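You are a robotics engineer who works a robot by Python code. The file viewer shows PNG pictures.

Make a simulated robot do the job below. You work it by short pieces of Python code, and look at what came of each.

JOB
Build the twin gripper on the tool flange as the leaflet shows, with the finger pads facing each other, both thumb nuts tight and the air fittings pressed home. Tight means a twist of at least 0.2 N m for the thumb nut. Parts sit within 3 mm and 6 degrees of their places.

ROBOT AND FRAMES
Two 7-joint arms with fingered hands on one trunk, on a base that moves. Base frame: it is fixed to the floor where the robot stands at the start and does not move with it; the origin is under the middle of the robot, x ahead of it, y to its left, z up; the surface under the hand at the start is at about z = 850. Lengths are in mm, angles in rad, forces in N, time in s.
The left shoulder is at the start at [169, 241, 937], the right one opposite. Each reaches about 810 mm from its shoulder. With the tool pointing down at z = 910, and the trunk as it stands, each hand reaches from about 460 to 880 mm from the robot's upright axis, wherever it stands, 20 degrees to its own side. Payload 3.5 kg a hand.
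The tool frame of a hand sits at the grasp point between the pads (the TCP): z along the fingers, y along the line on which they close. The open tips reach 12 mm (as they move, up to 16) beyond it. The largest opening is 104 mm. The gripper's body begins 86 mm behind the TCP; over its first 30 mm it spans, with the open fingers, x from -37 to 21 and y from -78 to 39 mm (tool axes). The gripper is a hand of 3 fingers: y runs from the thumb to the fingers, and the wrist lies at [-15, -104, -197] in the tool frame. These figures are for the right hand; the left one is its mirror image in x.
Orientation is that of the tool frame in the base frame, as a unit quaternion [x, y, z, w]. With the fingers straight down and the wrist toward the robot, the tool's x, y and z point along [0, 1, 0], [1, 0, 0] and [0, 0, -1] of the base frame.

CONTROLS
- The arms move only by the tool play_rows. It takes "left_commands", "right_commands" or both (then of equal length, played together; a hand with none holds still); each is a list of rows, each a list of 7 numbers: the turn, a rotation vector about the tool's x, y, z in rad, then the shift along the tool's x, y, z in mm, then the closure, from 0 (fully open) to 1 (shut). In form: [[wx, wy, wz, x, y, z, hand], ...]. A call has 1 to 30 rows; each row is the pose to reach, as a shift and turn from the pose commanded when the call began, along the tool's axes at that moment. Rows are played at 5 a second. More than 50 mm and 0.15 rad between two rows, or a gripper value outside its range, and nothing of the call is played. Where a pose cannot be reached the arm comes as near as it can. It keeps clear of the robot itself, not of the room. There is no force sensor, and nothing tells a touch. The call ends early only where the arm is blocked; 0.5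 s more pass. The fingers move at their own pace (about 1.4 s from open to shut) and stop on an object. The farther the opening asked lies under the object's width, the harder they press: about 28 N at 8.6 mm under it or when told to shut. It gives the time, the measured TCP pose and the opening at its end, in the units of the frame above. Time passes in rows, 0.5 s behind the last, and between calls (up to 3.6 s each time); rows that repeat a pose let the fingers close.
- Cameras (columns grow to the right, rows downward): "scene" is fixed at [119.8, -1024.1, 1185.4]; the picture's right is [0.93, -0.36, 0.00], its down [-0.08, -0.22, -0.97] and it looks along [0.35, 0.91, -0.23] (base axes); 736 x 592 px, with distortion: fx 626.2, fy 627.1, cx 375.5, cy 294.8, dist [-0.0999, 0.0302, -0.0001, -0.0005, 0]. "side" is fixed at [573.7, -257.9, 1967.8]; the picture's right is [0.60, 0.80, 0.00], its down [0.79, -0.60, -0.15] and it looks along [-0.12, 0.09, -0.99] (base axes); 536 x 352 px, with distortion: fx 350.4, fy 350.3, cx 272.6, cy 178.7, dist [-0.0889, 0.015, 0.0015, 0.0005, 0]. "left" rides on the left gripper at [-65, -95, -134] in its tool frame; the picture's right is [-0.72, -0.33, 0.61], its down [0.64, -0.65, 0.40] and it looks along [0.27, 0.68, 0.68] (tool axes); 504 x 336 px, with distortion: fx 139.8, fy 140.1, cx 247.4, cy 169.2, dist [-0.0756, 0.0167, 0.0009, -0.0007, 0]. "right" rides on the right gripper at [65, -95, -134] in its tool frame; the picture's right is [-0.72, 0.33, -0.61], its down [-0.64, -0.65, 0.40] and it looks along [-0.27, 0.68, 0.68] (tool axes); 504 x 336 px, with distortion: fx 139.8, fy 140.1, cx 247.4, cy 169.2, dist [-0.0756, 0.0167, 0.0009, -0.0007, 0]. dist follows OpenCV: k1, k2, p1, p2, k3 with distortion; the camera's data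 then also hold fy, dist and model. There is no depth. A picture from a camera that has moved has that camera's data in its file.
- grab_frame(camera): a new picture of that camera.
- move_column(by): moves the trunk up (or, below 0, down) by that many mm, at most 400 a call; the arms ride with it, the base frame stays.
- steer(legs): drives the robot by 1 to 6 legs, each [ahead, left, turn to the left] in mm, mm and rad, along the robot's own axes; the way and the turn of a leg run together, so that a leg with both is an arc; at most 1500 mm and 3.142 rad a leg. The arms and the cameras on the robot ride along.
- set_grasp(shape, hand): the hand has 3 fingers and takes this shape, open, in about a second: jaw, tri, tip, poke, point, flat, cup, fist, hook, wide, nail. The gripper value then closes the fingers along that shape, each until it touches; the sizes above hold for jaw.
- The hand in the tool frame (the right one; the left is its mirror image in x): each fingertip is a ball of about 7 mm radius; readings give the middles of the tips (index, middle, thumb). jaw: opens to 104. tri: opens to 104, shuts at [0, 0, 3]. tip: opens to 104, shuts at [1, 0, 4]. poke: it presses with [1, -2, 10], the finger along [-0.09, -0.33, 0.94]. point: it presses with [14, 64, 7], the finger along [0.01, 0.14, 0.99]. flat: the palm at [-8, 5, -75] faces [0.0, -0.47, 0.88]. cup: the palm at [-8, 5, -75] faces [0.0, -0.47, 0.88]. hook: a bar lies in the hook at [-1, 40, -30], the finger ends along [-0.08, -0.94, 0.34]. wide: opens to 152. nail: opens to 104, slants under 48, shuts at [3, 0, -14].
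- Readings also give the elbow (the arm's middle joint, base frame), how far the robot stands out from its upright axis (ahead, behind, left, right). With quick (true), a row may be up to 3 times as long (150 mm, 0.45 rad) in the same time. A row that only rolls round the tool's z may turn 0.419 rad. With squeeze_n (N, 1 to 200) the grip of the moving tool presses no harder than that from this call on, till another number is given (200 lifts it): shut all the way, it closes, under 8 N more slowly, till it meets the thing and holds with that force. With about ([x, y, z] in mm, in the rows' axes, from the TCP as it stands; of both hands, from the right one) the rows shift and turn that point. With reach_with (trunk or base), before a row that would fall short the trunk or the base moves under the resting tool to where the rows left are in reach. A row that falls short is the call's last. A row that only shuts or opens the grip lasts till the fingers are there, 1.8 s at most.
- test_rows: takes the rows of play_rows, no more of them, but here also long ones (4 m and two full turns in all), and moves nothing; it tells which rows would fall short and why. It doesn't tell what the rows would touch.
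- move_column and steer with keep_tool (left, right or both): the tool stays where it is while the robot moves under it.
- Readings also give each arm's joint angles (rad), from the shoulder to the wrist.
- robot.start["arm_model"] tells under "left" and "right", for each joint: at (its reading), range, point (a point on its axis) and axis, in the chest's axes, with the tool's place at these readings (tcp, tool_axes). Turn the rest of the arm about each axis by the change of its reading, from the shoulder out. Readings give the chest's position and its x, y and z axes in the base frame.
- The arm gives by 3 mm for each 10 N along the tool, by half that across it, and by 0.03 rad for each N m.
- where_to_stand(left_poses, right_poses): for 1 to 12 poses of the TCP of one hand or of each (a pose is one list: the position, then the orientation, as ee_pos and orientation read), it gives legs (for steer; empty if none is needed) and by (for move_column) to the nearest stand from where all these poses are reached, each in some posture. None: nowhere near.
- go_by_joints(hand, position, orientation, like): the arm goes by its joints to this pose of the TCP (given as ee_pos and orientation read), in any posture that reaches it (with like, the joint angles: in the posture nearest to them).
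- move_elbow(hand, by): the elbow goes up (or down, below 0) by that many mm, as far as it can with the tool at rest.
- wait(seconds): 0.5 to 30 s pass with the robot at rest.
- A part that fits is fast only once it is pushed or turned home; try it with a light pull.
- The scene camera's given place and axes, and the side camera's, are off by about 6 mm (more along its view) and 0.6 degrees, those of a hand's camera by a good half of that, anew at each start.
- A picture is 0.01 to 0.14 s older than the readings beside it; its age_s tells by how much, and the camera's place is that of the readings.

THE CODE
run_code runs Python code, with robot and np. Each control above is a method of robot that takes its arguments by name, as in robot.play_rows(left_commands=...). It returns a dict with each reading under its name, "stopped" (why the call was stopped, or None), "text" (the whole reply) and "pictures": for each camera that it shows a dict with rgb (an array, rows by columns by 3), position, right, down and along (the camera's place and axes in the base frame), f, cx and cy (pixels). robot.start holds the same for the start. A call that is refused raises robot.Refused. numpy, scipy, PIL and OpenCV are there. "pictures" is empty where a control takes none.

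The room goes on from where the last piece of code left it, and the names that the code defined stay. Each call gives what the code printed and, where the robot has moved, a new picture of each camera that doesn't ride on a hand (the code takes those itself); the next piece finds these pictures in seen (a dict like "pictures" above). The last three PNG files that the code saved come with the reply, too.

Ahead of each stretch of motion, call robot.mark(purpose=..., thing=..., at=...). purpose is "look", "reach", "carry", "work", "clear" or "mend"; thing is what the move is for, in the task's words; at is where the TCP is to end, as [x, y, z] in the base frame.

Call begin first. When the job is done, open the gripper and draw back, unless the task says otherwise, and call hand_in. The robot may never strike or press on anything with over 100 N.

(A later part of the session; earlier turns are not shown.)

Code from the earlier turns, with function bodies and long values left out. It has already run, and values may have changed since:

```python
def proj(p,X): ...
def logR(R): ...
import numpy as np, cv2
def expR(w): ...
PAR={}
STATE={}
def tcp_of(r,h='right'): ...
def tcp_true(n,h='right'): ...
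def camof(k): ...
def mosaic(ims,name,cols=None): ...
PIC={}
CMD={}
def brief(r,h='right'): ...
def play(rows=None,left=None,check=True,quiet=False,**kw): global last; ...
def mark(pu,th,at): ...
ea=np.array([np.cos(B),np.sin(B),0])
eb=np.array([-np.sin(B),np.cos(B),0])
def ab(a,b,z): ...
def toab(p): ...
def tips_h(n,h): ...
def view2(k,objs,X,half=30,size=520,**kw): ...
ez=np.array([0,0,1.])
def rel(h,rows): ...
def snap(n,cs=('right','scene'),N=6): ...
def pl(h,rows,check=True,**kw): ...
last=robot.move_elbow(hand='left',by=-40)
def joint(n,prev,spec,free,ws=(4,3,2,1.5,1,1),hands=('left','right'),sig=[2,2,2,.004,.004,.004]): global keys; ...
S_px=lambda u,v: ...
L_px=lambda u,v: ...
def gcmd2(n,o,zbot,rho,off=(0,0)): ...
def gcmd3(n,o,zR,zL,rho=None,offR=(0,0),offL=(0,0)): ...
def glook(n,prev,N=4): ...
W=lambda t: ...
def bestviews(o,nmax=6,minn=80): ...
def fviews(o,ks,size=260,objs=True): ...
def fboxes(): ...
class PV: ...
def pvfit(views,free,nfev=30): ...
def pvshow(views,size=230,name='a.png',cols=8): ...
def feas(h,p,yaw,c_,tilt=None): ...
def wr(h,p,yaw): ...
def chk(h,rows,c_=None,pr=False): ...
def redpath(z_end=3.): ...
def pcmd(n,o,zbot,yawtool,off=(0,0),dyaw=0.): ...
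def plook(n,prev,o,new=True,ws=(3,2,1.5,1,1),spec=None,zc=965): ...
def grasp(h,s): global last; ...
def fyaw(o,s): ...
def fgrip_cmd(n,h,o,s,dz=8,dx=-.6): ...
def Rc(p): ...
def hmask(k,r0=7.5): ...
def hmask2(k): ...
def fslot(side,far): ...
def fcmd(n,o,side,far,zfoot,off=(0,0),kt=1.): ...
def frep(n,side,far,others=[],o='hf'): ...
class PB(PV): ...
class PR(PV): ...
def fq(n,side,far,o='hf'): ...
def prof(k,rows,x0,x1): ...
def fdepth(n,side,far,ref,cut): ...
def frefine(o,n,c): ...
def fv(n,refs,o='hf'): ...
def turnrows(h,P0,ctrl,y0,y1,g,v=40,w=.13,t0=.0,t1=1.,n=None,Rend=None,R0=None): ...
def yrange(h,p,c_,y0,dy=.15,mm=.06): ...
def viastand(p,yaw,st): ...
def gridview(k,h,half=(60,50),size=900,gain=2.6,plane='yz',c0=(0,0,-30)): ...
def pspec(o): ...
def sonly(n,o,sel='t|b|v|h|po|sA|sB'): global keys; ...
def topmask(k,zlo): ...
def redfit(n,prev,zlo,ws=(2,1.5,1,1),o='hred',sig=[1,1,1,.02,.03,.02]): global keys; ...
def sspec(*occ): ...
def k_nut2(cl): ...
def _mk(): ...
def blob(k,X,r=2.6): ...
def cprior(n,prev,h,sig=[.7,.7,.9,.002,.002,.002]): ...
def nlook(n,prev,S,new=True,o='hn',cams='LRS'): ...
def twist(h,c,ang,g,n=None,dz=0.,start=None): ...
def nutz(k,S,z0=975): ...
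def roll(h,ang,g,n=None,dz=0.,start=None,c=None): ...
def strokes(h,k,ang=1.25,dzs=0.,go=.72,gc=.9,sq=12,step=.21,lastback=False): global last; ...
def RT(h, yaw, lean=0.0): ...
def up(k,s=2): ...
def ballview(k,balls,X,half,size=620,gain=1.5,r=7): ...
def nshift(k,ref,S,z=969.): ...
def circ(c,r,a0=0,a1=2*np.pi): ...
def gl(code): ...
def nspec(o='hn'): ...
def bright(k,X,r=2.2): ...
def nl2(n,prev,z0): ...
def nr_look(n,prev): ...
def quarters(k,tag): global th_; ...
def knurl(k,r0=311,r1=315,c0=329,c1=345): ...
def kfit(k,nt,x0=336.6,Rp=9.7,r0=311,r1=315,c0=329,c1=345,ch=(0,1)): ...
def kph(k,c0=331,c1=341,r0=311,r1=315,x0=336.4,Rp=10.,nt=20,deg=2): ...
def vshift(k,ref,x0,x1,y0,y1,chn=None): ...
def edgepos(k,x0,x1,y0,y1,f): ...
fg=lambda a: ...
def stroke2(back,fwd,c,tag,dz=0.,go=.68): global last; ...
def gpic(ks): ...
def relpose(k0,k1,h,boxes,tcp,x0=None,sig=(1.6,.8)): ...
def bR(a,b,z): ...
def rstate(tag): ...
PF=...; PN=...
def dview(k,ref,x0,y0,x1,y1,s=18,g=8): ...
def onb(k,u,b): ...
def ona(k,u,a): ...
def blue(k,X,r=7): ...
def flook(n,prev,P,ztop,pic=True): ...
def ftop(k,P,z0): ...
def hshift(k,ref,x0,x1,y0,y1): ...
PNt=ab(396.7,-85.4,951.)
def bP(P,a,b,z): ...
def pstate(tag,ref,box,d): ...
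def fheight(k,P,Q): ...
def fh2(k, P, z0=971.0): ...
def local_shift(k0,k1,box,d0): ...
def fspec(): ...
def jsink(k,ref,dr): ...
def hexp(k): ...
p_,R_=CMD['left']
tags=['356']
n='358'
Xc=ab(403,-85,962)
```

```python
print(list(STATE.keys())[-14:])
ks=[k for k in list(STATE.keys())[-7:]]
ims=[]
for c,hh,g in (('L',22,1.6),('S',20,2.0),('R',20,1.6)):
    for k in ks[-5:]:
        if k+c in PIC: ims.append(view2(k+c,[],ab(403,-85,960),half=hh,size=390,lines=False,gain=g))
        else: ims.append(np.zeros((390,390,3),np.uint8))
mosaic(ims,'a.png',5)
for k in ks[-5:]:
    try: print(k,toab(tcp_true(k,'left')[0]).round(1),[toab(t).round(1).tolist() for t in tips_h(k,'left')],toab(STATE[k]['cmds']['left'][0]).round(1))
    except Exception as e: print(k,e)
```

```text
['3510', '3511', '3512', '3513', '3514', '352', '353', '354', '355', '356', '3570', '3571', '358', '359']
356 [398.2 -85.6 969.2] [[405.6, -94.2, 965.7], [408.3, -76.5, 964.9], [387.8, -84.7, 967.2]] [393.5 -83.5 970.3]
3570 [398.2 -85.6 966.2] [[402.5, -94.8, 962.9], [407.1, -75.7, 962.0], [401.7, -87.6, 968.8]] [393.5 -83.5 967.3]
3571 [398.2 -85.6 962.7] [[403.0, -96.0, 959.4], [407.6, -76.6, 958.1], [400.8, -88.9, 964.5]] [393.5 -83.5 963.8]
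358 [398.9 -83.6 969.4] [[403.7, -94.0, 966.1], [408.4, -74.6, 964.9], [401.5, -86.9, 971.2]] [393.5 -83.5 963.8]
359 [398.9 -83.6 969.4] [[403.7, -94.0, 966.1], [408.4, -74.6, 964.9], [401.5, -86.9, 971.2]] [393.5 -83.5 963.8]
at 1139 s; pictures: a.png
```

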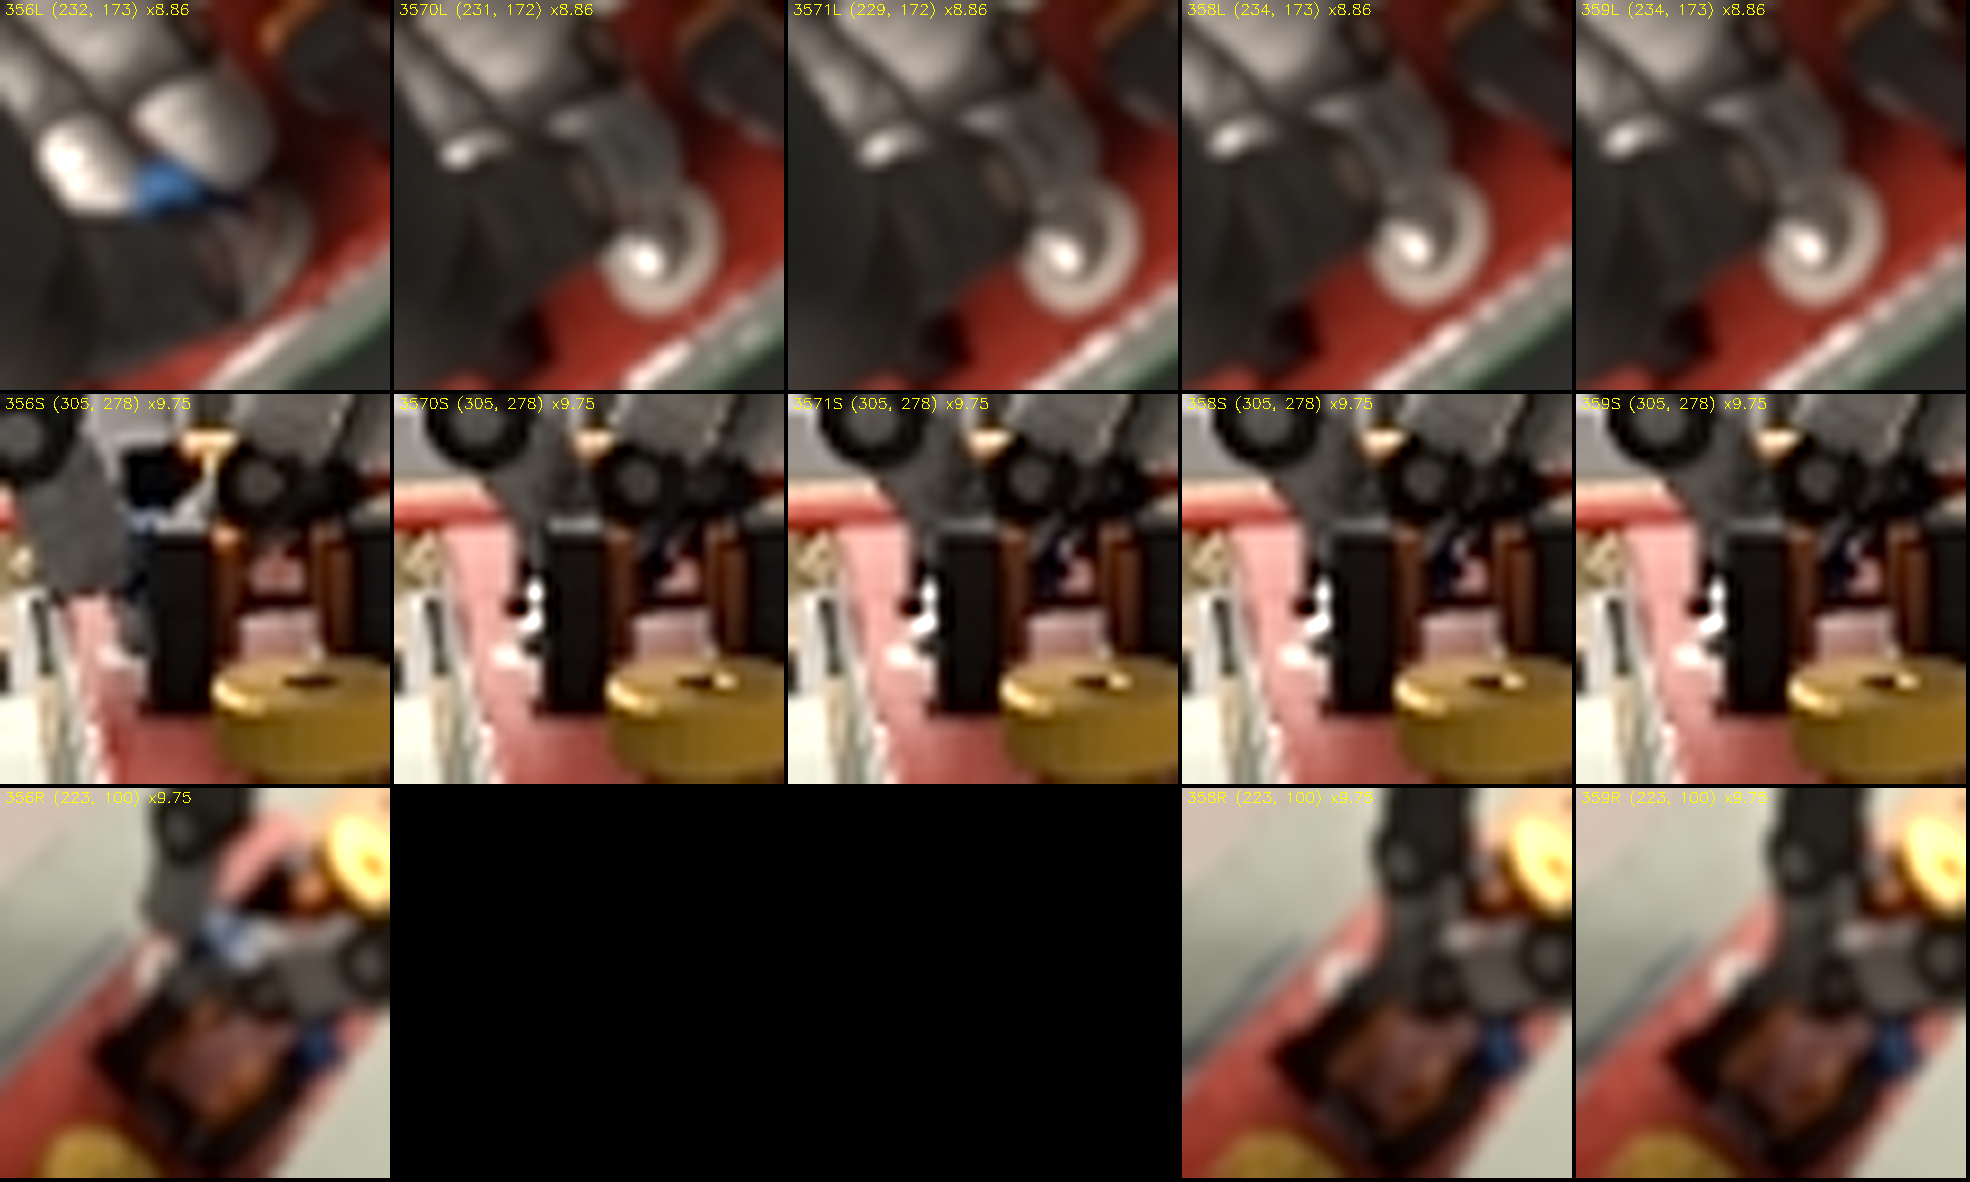

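```python
print(toab(PN),toab(PF),toab(PNt))
def fit_curves(base,ax):
    ax=ax/np.linalg.norm(ax); u=np.cross(ax,eb); u/=np.linalg.norm(u); v=np.cross(ax,u); t=np.linspace(0,2*np.pi,25)[:,None]
    C=[]
    for r,hh in ((4,-5),(4,0),(7,0),(7,6),(6,6),(6,20)):
        C.append(base+hh*ax+r*(np.cos(t)*u+np.sin(t)*v))
    return C,u,v
def drawfit(k,X,half,size,base,ax,gain=1.8,col=(0,255,255)):
    im=view2(k,[],X,half=half,size=size,lines=False,gain=gain); cam=camof(k); uv=proj(cam,X)[0]
    c=np.array([max(0,int(uv[0]-half)),max(0,int(uv[1]-half))]); s=size/(2*half)
    f=lambda uv:(((uv-c+.5)*s-.5)*16).round().astype(np.int32)
    C,u,v=fit_curves(base,ax)
    for i in (0,2,4):
        hull=cv2.convexHull(f(proj(cam,np.r_[C[i],C[i+1]])))
        cv2.polylines(im,[hull],True,col,1,cv2.LINE_AA,4)
    return im
zt=PN[2]
ims=[]
for c,hh,g in (('S',20,2.2),('L',22,1.7),('R',20,1.7)):
    for th in (20,30,40,55):
        t=np.radians(th); piv=ab(403.7,-85.4,zt); ax=np.sin(t)*ea+np.cos(t)*ez; base=piv+7*(-np.cos(t)*ea+np.sin(t)*ez)
        ims.append(drawfit('359'+c,ab(403,-85,960),hh,480,base,ax,g))
mosaic(ims,'a.png',4)
```

```text
[397.3 -85.5 951.2] [429.5 -85.4 950.8] [396.7 -85.4 951. ]
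at 1139 s; pictures: a.png
```

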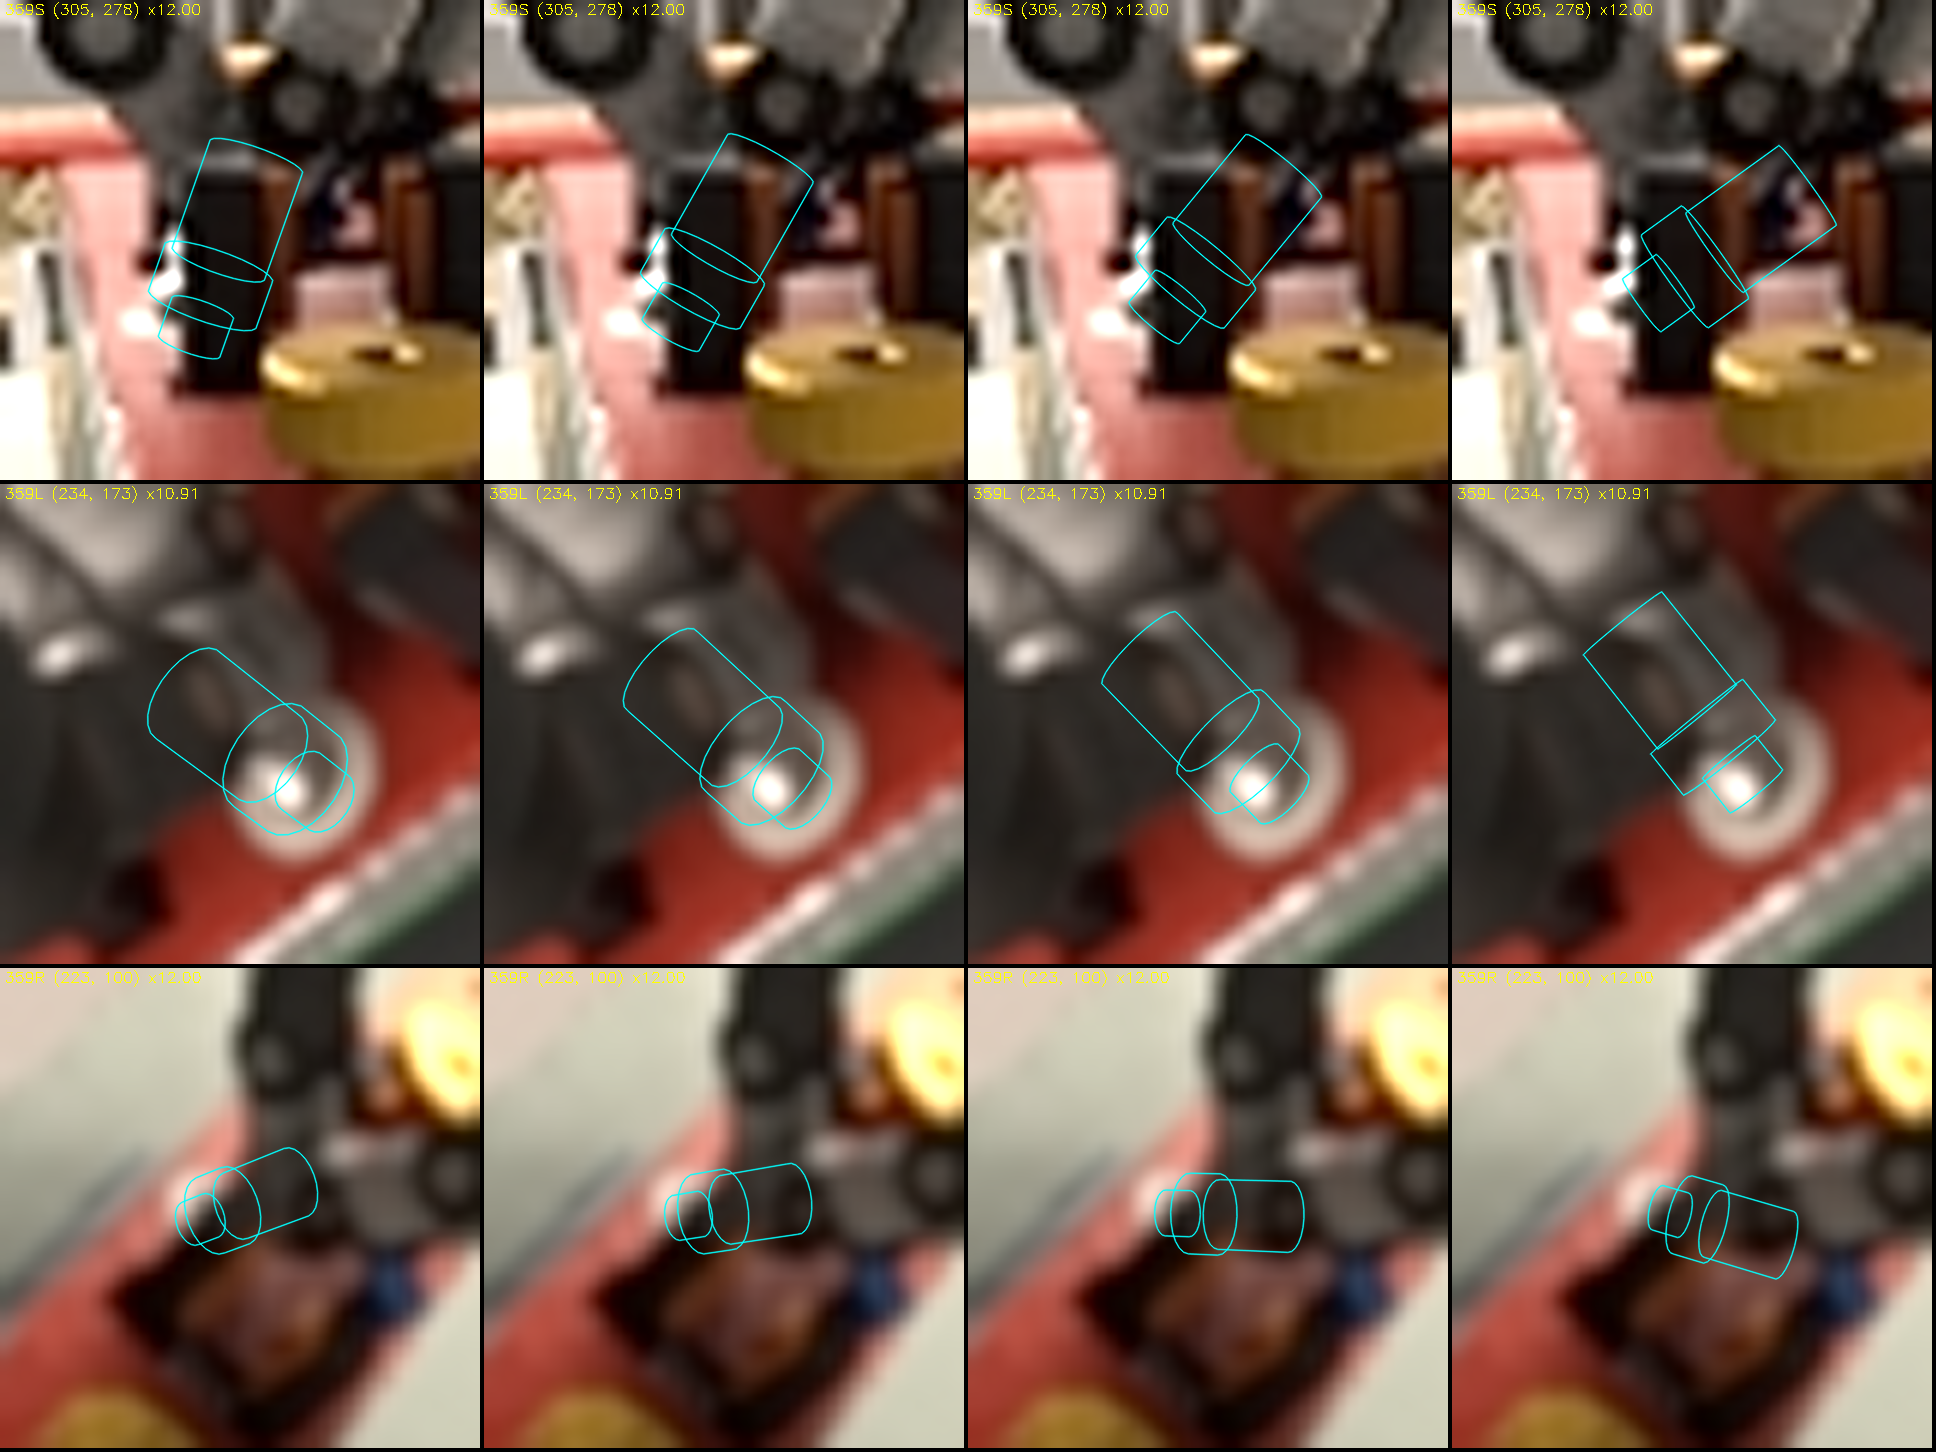

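```python
pM,RM=CMD['left'][0].copy(),CMD['left'][1].copy()
tpM,tRM=tcp_true('359','left')
PIV=ab(404.2,-85.4,951)
def rock(deg,turn=1.,dz=0,da=0):
    Q=expR(-np.radians(deg)*eb); Qh=expR(-np.radians(deg*turn)*eb)
    pin=tpM+7*ea-4*ez      # pinch point
    pin2=PIV+Q@(pin-PIV); tp2=pin2+Qh@(tpM-pin)
    return (pM+(tp2-tpM)+dz*ez+da*ea,Qh@RM,1.0)
print(toab(rock(30)[0])-toab(pM), rock(30)[1][:,2]@ea)
r=robot.test_rows(left_commands=rel('left',[rock(d) for d in range(4,44,4)])); print(r['text'])
mosaic([view2(k+c,[],ab(400,-85,965),half=hh,size=640,lines=True,gain=g) for k in ('356','359') for c,hh,g in (('L',26,1.9),('S',22,2.4),('R',20,1.8))],'a.png',3)
print(robot.start['arm_model']['left'])
```

```text
[-8.5  0.  -5.1] 0.49513185571281354
left hand would fall short: row 2, 3, 4, 5, 6, 7, 8, 9, 10 (row 2: the arm would meet the robot's body; short by 1.0 mm and 0.052 rad; the last pose is in reach with the trunk moved by 200.0 mm; with reach_with the robot looks for a place from which the rows are in reach)
left fingertips at the last pose, as now bent (base frame): [[361.0, -175.0, 953.0], [369.0, -158.0, 956.0], [358.0, -167.0, 956.0]]
{'at': [2.93529, -0.02967, -1.12766, 0.41748, 1.28509, -2.00678, 0.4482], 'range': [[-1.15192, 2.96706], [-0.40143, 2.56563], [-2.56563, 2.56563], [0.03491, 2.51327], [-2.86234, 2.86234], [-2.00713, 2.00713], [-3.00197, 3.00197]], 'point': [[20.0, 173.5, 0.0], [20.0, 240.5, 0.0], [38.5, 237.8, 88.5], [69.5, 205.6, 296.8], [84.4, 194.0, 388.5], [87.2, 119.5, 562.6], [135.7, 119.6, 536.5]], 'axis': [[0.0, -1.0, 0.0], [-0.9788, 0.0, 0.2048], [-0.2047, 0.0297, -0.9784], [0.8817, -0.4285, -0.1975], [-0.0148, 0.3933, -0.9193], [-0.204, -0.9013, -0.3822], [-0.881, -0.0012, 0.4731]], 'slides': [False, False, False, False, False, False, False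], 'tcp': [264.7, 104.7, 427.2], 'tool_axes': [[-0.0011, 1.0, 0.0005], [0.908, 0.0008, 0.4189], [0.4189, 0.0009, -0.908]]}
at 1139 s; pictures: scene, side, a.png
```

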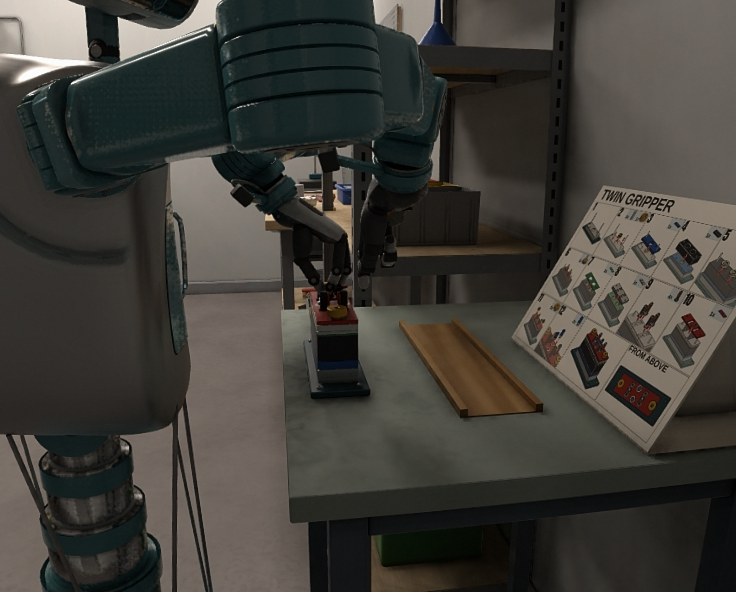

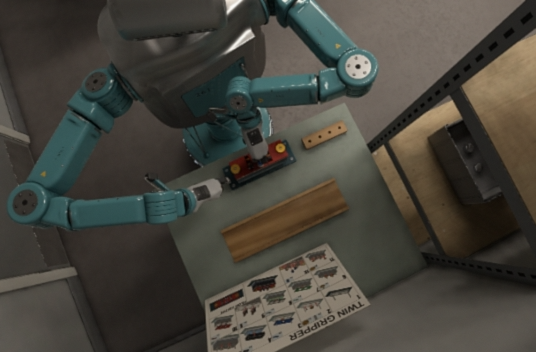

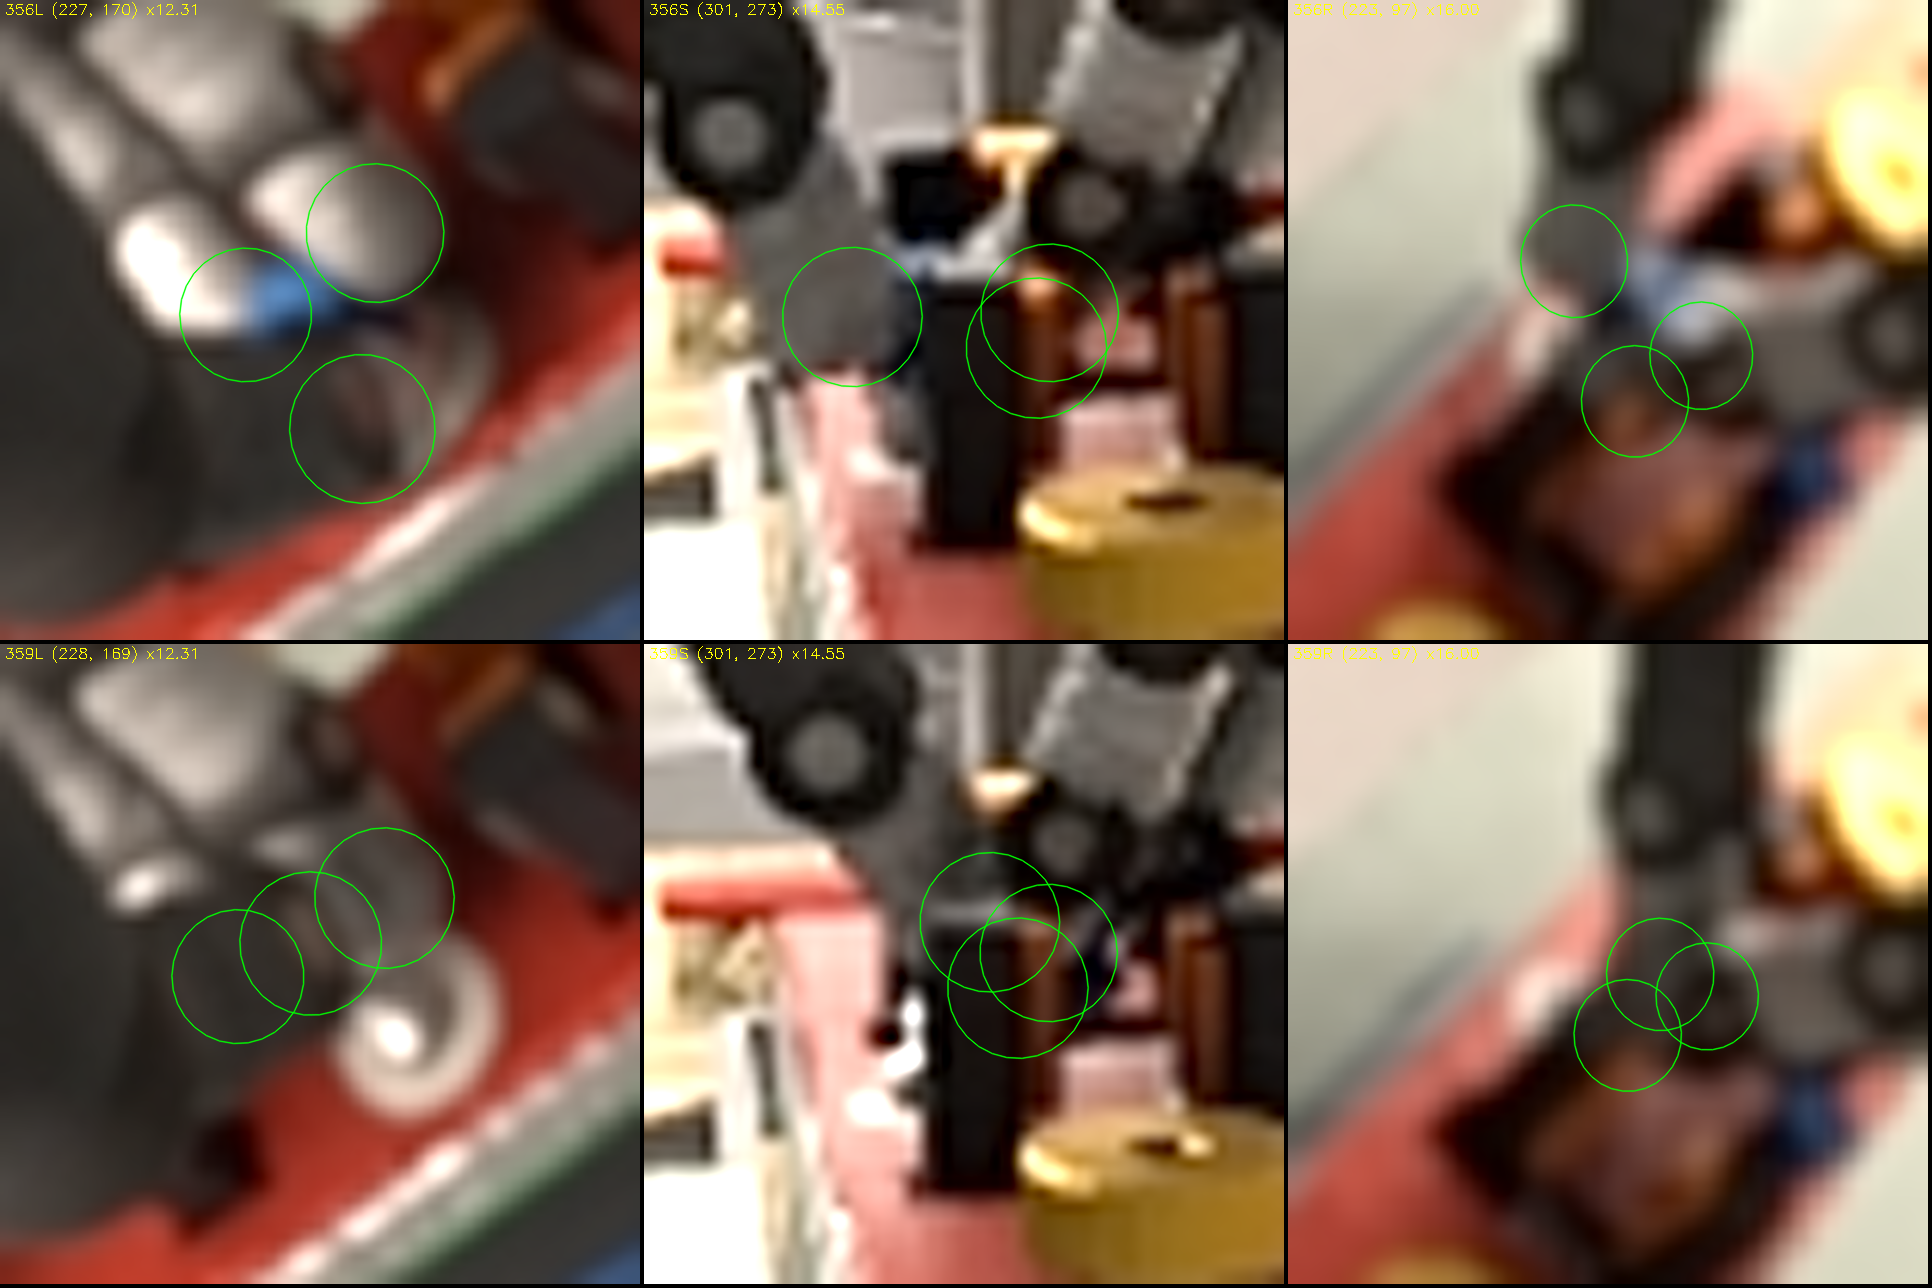

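```python
def mlook(n,prev,hist,X=ab(400,-85,962)):
    snap(n,('left','right','scene'),N=16)
    for h in ('left','right'): cprior(n,prev,h,sig=[2,2,3,.004,.004,.004] if h=='left' else [.7,.7,.9,.002,.002,.002])
    joint(n,None,fspec(),[],ws=(3,2,1.5,1))
    print(n,'tcp',toab(tcp_true(n,'left')[0]).round(1),'cmd',toab(CMD['left'][0]).round(1),'tips',last['left_fingertips'],[toab(t).round(1).tolist() for t in tips_h(n,'left')])
    mosaic([view2(k+c,[],X,half=hh,size=600,lines=False,gain=g) for k in hist+[n] for c,hh,g in (('L',24,1.8),('S',20,2.4),('R',18,1.8))],'a.png',3)
mark('mend','second air fitting',tpM-10*ea-3*ez)
pl('left',[(pM-d*ea,RM,1.0) for d in (.75,1.5,2.25,3.)],check=False)
mlook('360','359',['359'])
```

```text
t=1140.1 stop=None pos=[ 369.7 -166.5  968.8] yaw=-0.205 tilt=[ 0.001 -0.002] gap=2.6 tips=[[-10.5, 4.7, 3.1], [8.8, 9.7, 4.4], [-2.9, 2.5, -2.2]]
  q=[1.768, 0.19, -1.707, 2.337, 0.937, -1.712, 1.99] elbow=[410.5, 111.8, 1201.9] chest=[73.4, -141.8, 1192.5] base=[22.2, -138.2, -0.054]
  read-cmd=[ 5.9 -1.8  5. ] rot=[ 0.017 -0.011  0.009]
  TEXT: left joints allow a turn about the tool's z of: [4.712, -1.047]
left n [ 2.177 -0.654  1.12   0.014  0.022  0.008] true-cmd [ 7.9 -1.6  5.8]
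right n [ 1.045  0.858  2.614 -0.012  0.007 -0.004] true-cmd [1.1 2.4 1.3]
360 tcp [398.5 -83.4 969.7] cmd [390.5 -83.5 963.8] tips [[-10.5, 4.7, 3.1], [8.8, 9.7, 4.4], [-2.9, 2.5, -2.2]] [[403.3, -93.8, 966.4], [408.0, -74.4, 965.1], [401.1, -86.3, 971.8]]
at 1140 s; pictures: scene, side, a.png
```

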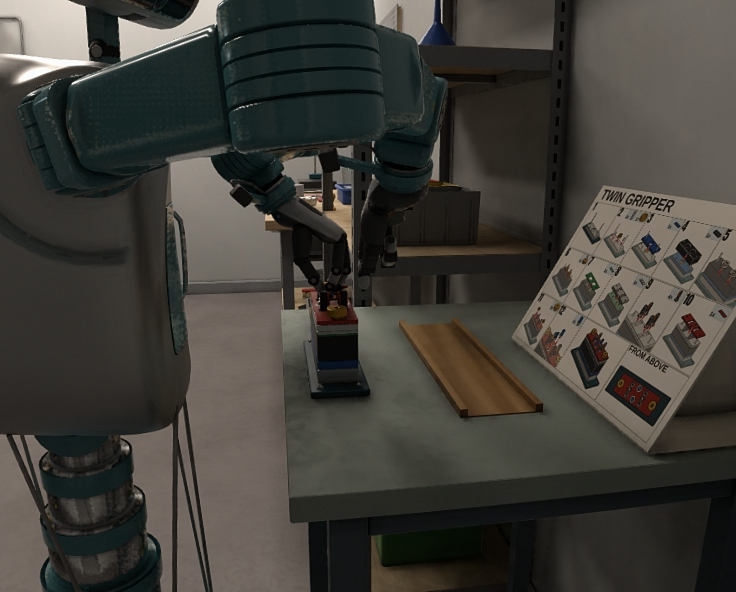

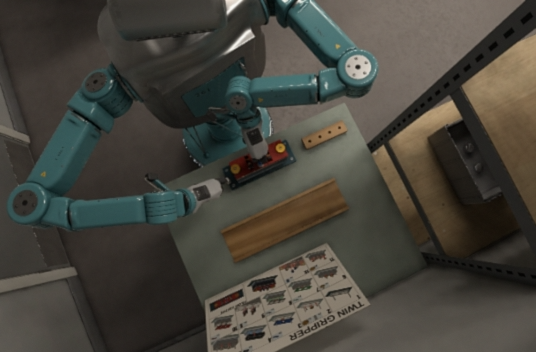

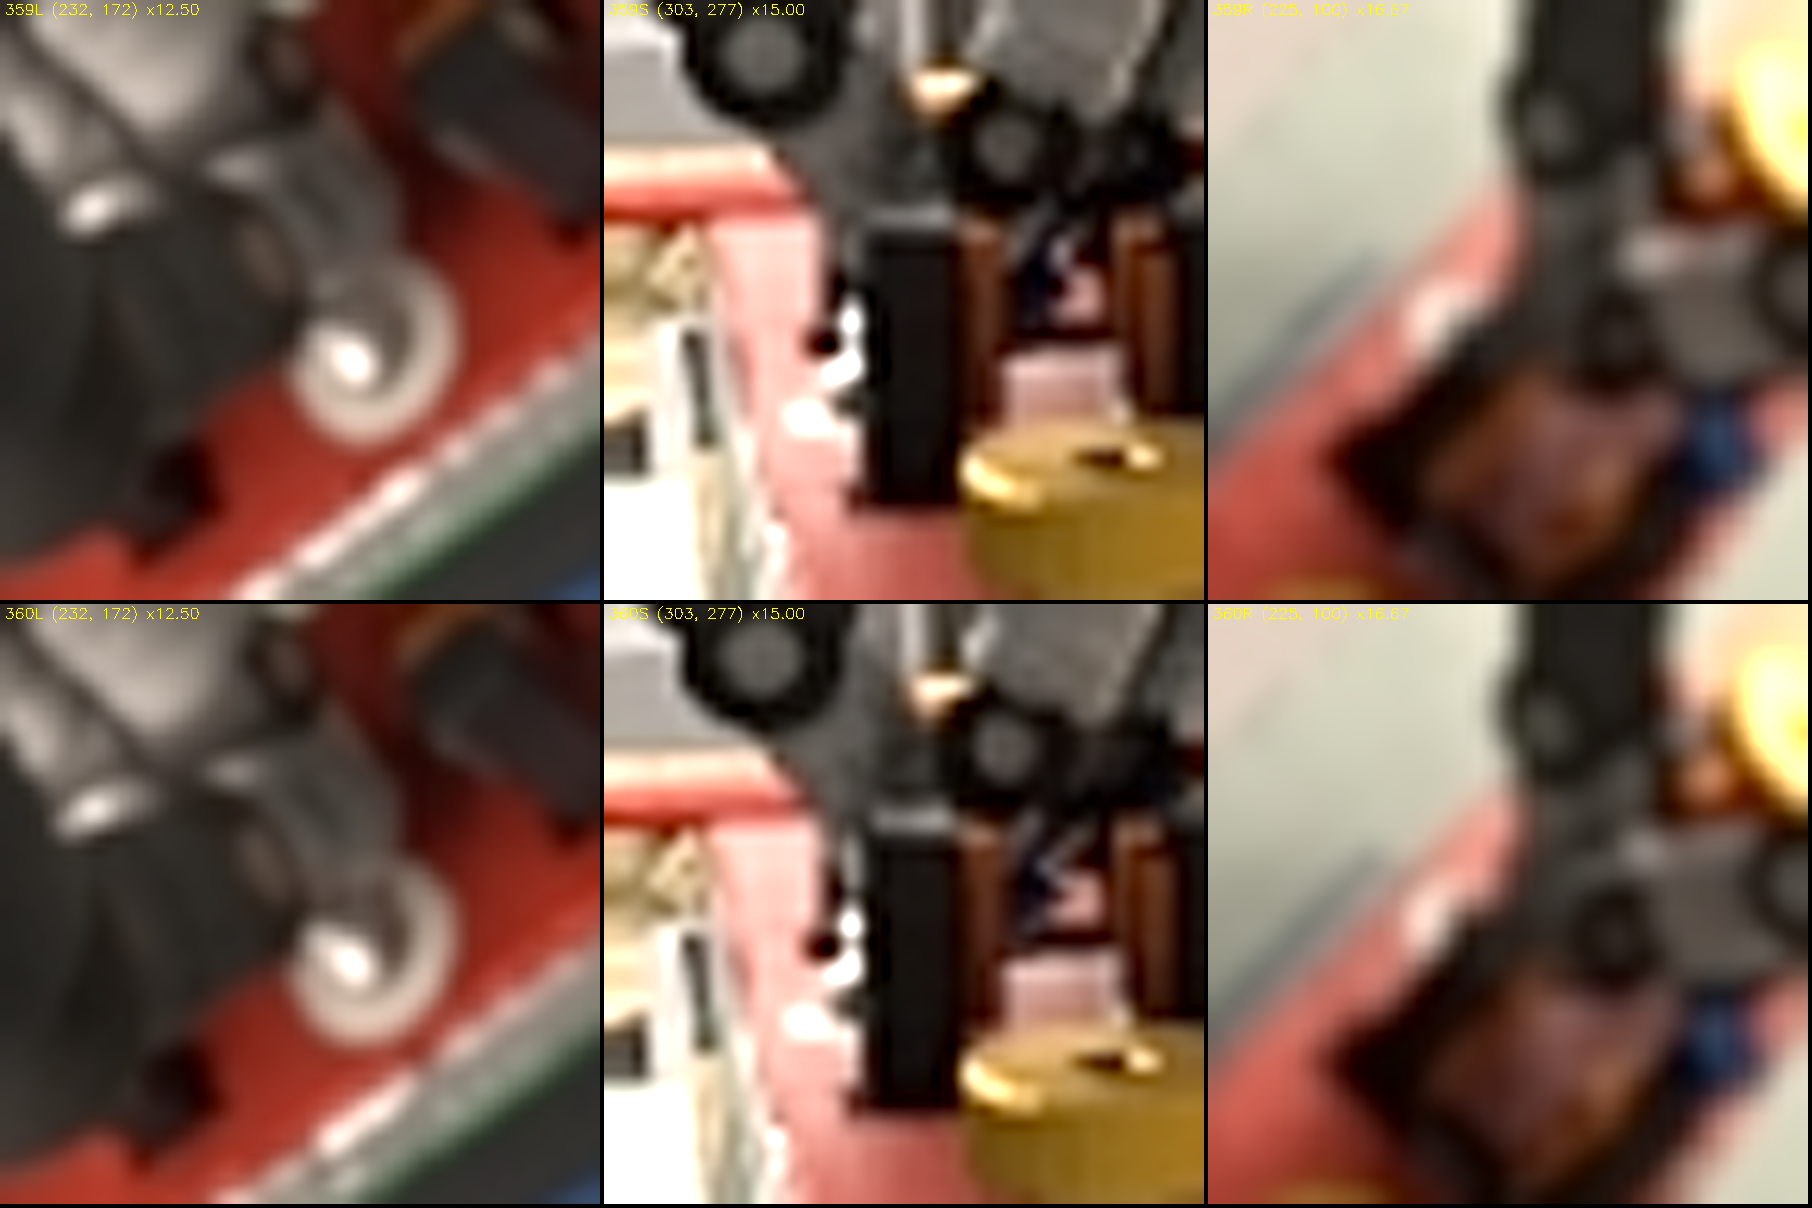

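```python
for k in ('352','353','354','355','356','3570','3571','358','360'):
    p,R=STATE[k]['left']; cp,cR=STATE[k]['cmds']['left']
    print(k,'cmd',toab(cp).round(1),'read-cmd',(toab(p)-toab(cp)).round(1),'rot(ab)',(1000*np.array([logR(R@cR.T)@e for e in (ea,eb,ez)])).round(),STATE[k]['r']['left_fingertips'],STATE[k]['r']['left_finger_gap'])
def zoom(k,X,half,size,gain=1.5,gamma=.8,interp=cv2.INTER_CUBIC):
    uv=proj(camof(k),X)[0]; a=PIC[k]['f32']; x0,y0=int(uv[0]-half),int(uv[1]-half)
    c=np.clip(a[y0:y0+2*half,x0:x0+2*half]/255*gain,0,1)**gamma*255
    return cv2.resize(c.astype(np.float32),(size,size),interpolation=interp).clip(0,255).astype(np.uint8)
from scipy.signal import fftconvolve
def rl(a,s=.8,it=25):
    g=cv2.getGaussianKernel(7,s); K=g@g.T; u=a.copy()
    for i in range(it):
        u=u*cv2.filter2D(a/(cv2.filter2D(u,-1,K)+1e-3),-1,K)
    return u
def zoomd(k,X,half,size,gain=1.5,gamma=.8,s=.8,it=20):
    uv=proj(camof(k),X)[0]; a=PIC[k]['f32']; x0,y0=int(uv[0]-half),int(uv[1]-half)
    c=rl(a[y0-8:y0+2*half+8,x0-8:x0+2*half+8].astype(np.float32)+1,s,it)[8:-8,8:-8]
    c=np.clip(c/255*gain,0,1)**gamma*255
    return cv2.resize(c.astype(np.float32),(size,size),interpolation=cv2.INTER_CUBIC).clip(0,255).astype(np.uint8)
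X=ab(400,-85,957)
mosaic([zoomd('360L',X,18,640,1.6,.7,1.0),zoom('360S',ab(404,-85,965),14,640,3.0,.6),zoom('360S',ab(404,-85,965),14,640,1.1,.8),zoomd('355L',X,18,640,1.6,.7,1.0),zoom('355S',ab(404,-85,965),14,640,3.0,.6),zoomd('360R',X,16,640,2.2,.7,1.0)],'a.png',3)
```

```text
352 cmd [410.2 131.5 882.7] read-cmd [0.  0.7 2.3] rot(ab) [23. 10.  8.] [[-8.9, 6.2, 4.4], [9.3, 11.1, 3.9], [0.3, -11.5, 3.2]] 5.0
353 cmd [410.2 131.2 915.4] read-cmd [ 0.9 -0.2  1.4] rot(ab) [23. 10.  8.] [[-9.2, 6.5, 4.0], [7.5, 10.1, 5.0], [-0.9, -10.4, 3.1]] 3.7
354 cmd [ 395.1  -83.7 1013. ] read-cmd [ 2.7 -1.  -3.8] rot(ab) [23.  6.  5.] [[-7.8, 6.8, 3.0], [8.9, 10.4, 4.1], [0.2, -9.4, 2.7]] 4.1
355 cmd [393.4 -83.4 978.8] read-cmd [ 2.  -1.7 -2.8] rot(ab) [17.  6.  3.] [[-7.8, 6.8, 3.0], [8.9, 10.4, 4.1], [0.2, -9.4, 2.7]] 4.1
356 cmd [393.5 -83.5 970.3] read-cmd [ 3.5 -1.7 -0.9] rot(ab) [15.  3.  5.] [[-8.8, 7.3, 3.2], [8.9, 10.4, 4.1], [1.1, -10.3, 2.3]] 3.9
3570 cmd [393.5 -83.5 967.3] read-cmd [ 3.  -0.4  2.1] rot(ab) [16. -1.  5.] [[-9.3, 4.2, 3.1], [9.7, 9.2, 4.1], [-2.0, 3.4, -2.7]] 2.7
3571 cmd [393.5 -83.5 963.8] read-cmd [2.7 0.  4.4] rot(ab) [21. -3.  9.] [[-10.5, 4.7, 3.1], [8.8, 9.7, 4.4], [-3.3, 2.5, -1.9]] 2.9
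358 cmd [393.5 -83.5 963.8] read-cmd [2.7 0.  4.4] rot(ab) [21. -3.  9.] [[-10.5, 4.7, 3.1], [8.8, 9.7, 4.4], [-3.3, 2.5, -1.9]] 2.9
360 cmd [390.5 -83.5 963.8] read-cmd [5.8 0.3 4.8] rot(ab) [19. -7. 10.] [[-10.5, 4.7, 3.1], [8.8, 9.7, 4.4], [-2.9, 2.5, -2.2]] 2.6
at 1140 s; pictures: a.png
```

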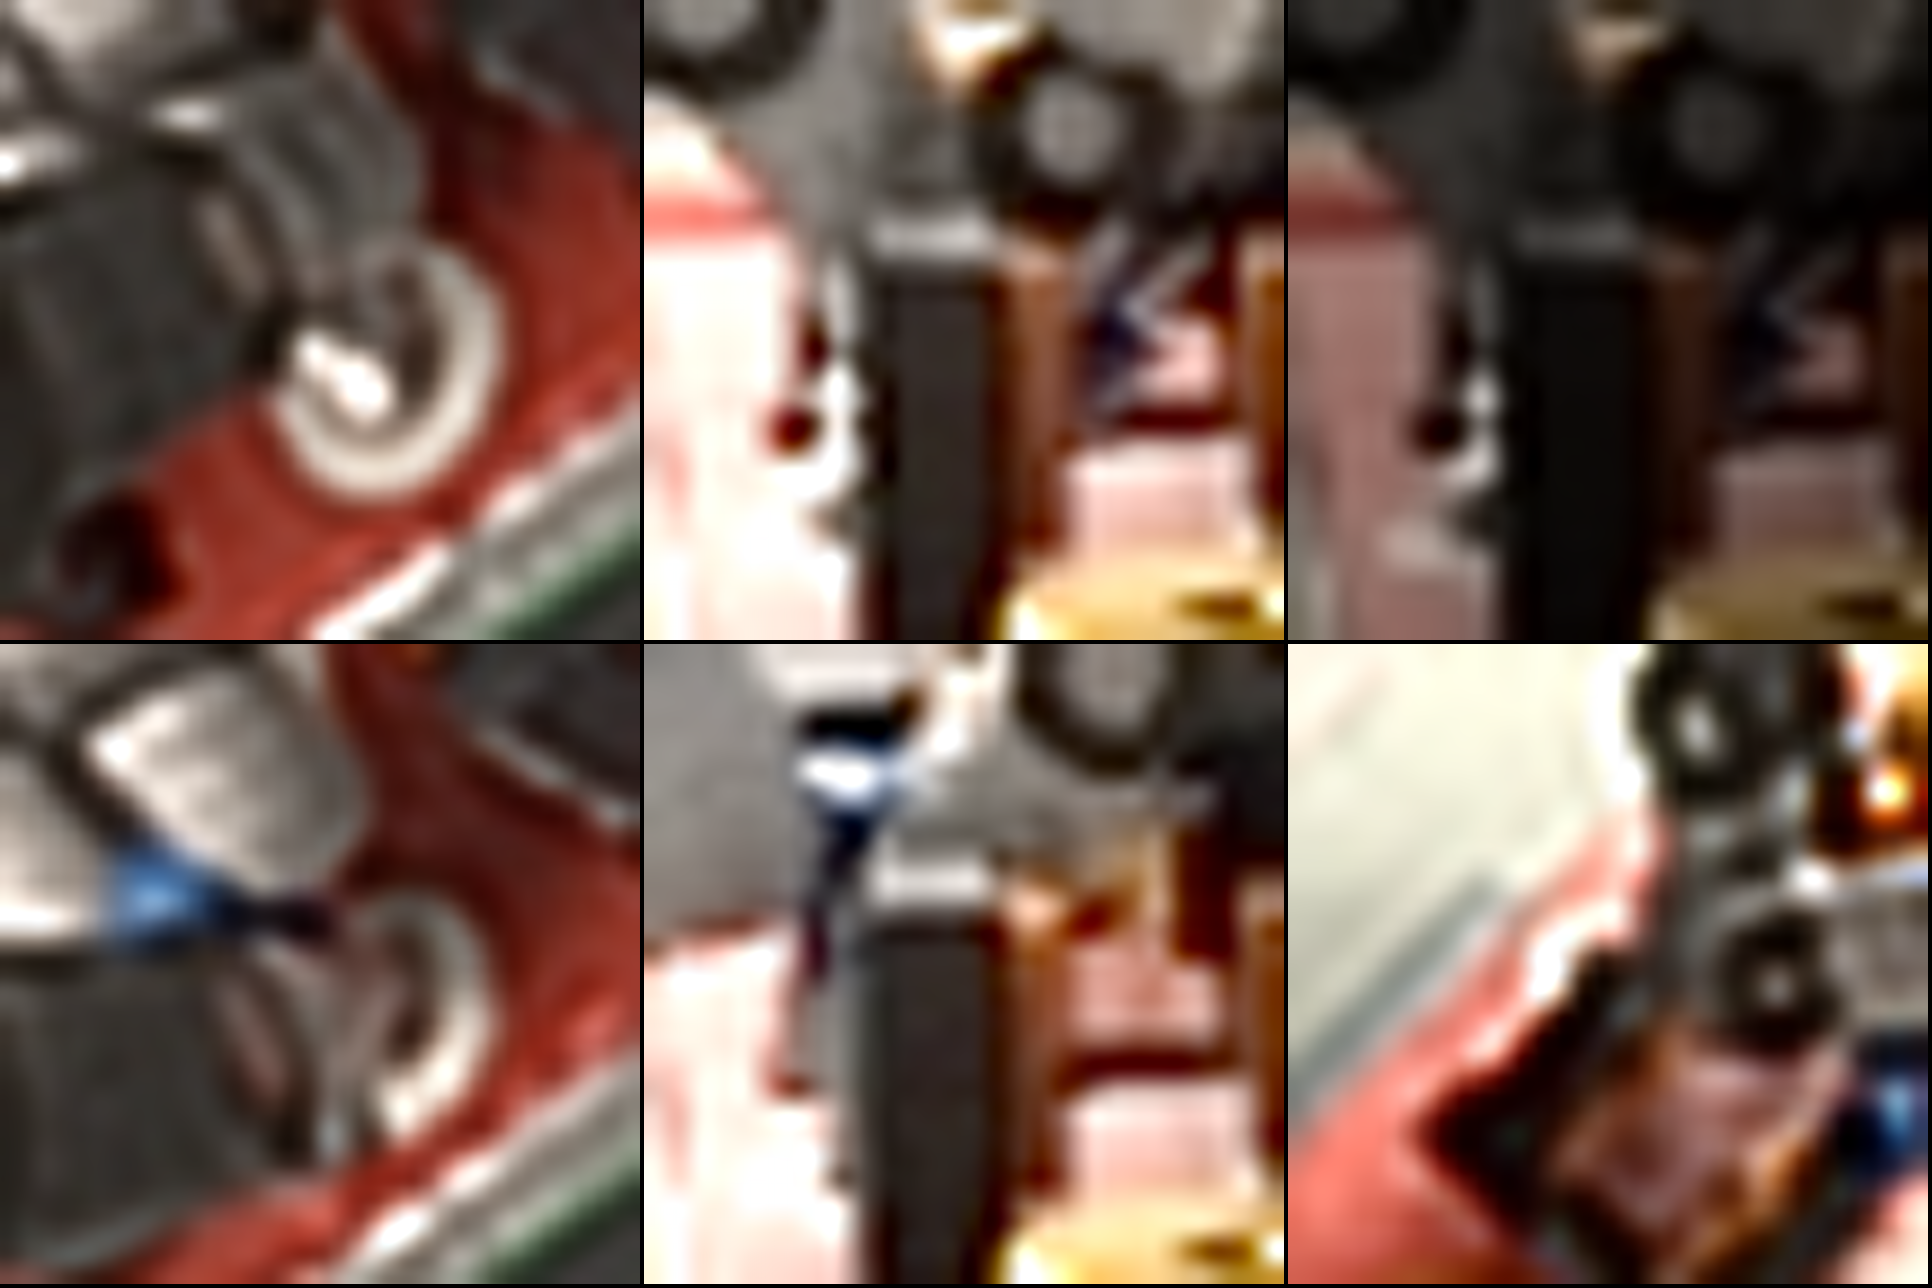

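```python
pl('left',[(pM-d*ea+z*ez,RM,1.0) for d,z in ((3.3,.6),(3.7,1.2),(4.1,1.9),(4.5,2.5))],check=False)
mlook('361','360',['360'])
```

```text
t=1141.1 stop=None pos=[ 367.2 -164.9  969. ] yaw=-0.205 tilt=[ 0.001 -0.002] gap=2.6 tips=[[-10.0, 5.1, 3.0], [7.9, 10.4, 5.2], [-3.3, 4.4, -1.9]]
  q=[1.803, 0.183, -1.707, 2.346, 0.965, -1.707, 2.009] elbow=[410.0, 108.7, 1208.9] chest=[75.5, -143.1, 1189.2] base=[22.2, -138.2, -0.054]
  read-cmd=[ 4.9 -0.5  2.7] rot=[ 0.017 -0.011  0.009]
  TEXT: left joints allow a turn about the tool's z of: [4.712, -1.047]
left n [ 2.917 -1.944  1.391  0.011  0.02   0.008] true-cmd [ 7.7 -2.1  4.3]
right n [ 1.457  0.635  2.753 -0.012  0.008 -0.005] true-cmd [1.2 2.2 1.6]
361 tcp [397.  -84.  970.6] cmd [389.  -83.5 966.3] tips [[-10.0, 5.1, 3.0], [7.9, 10.4, 5.2], [-3.3, 4.4, -1.9]] [[402.2, -93.8, 967.5], [407.1, -75.8, 965.3], [401.5, -87.2, 972.4]]
at 1141 s; pictures: scene, side, a.png
```

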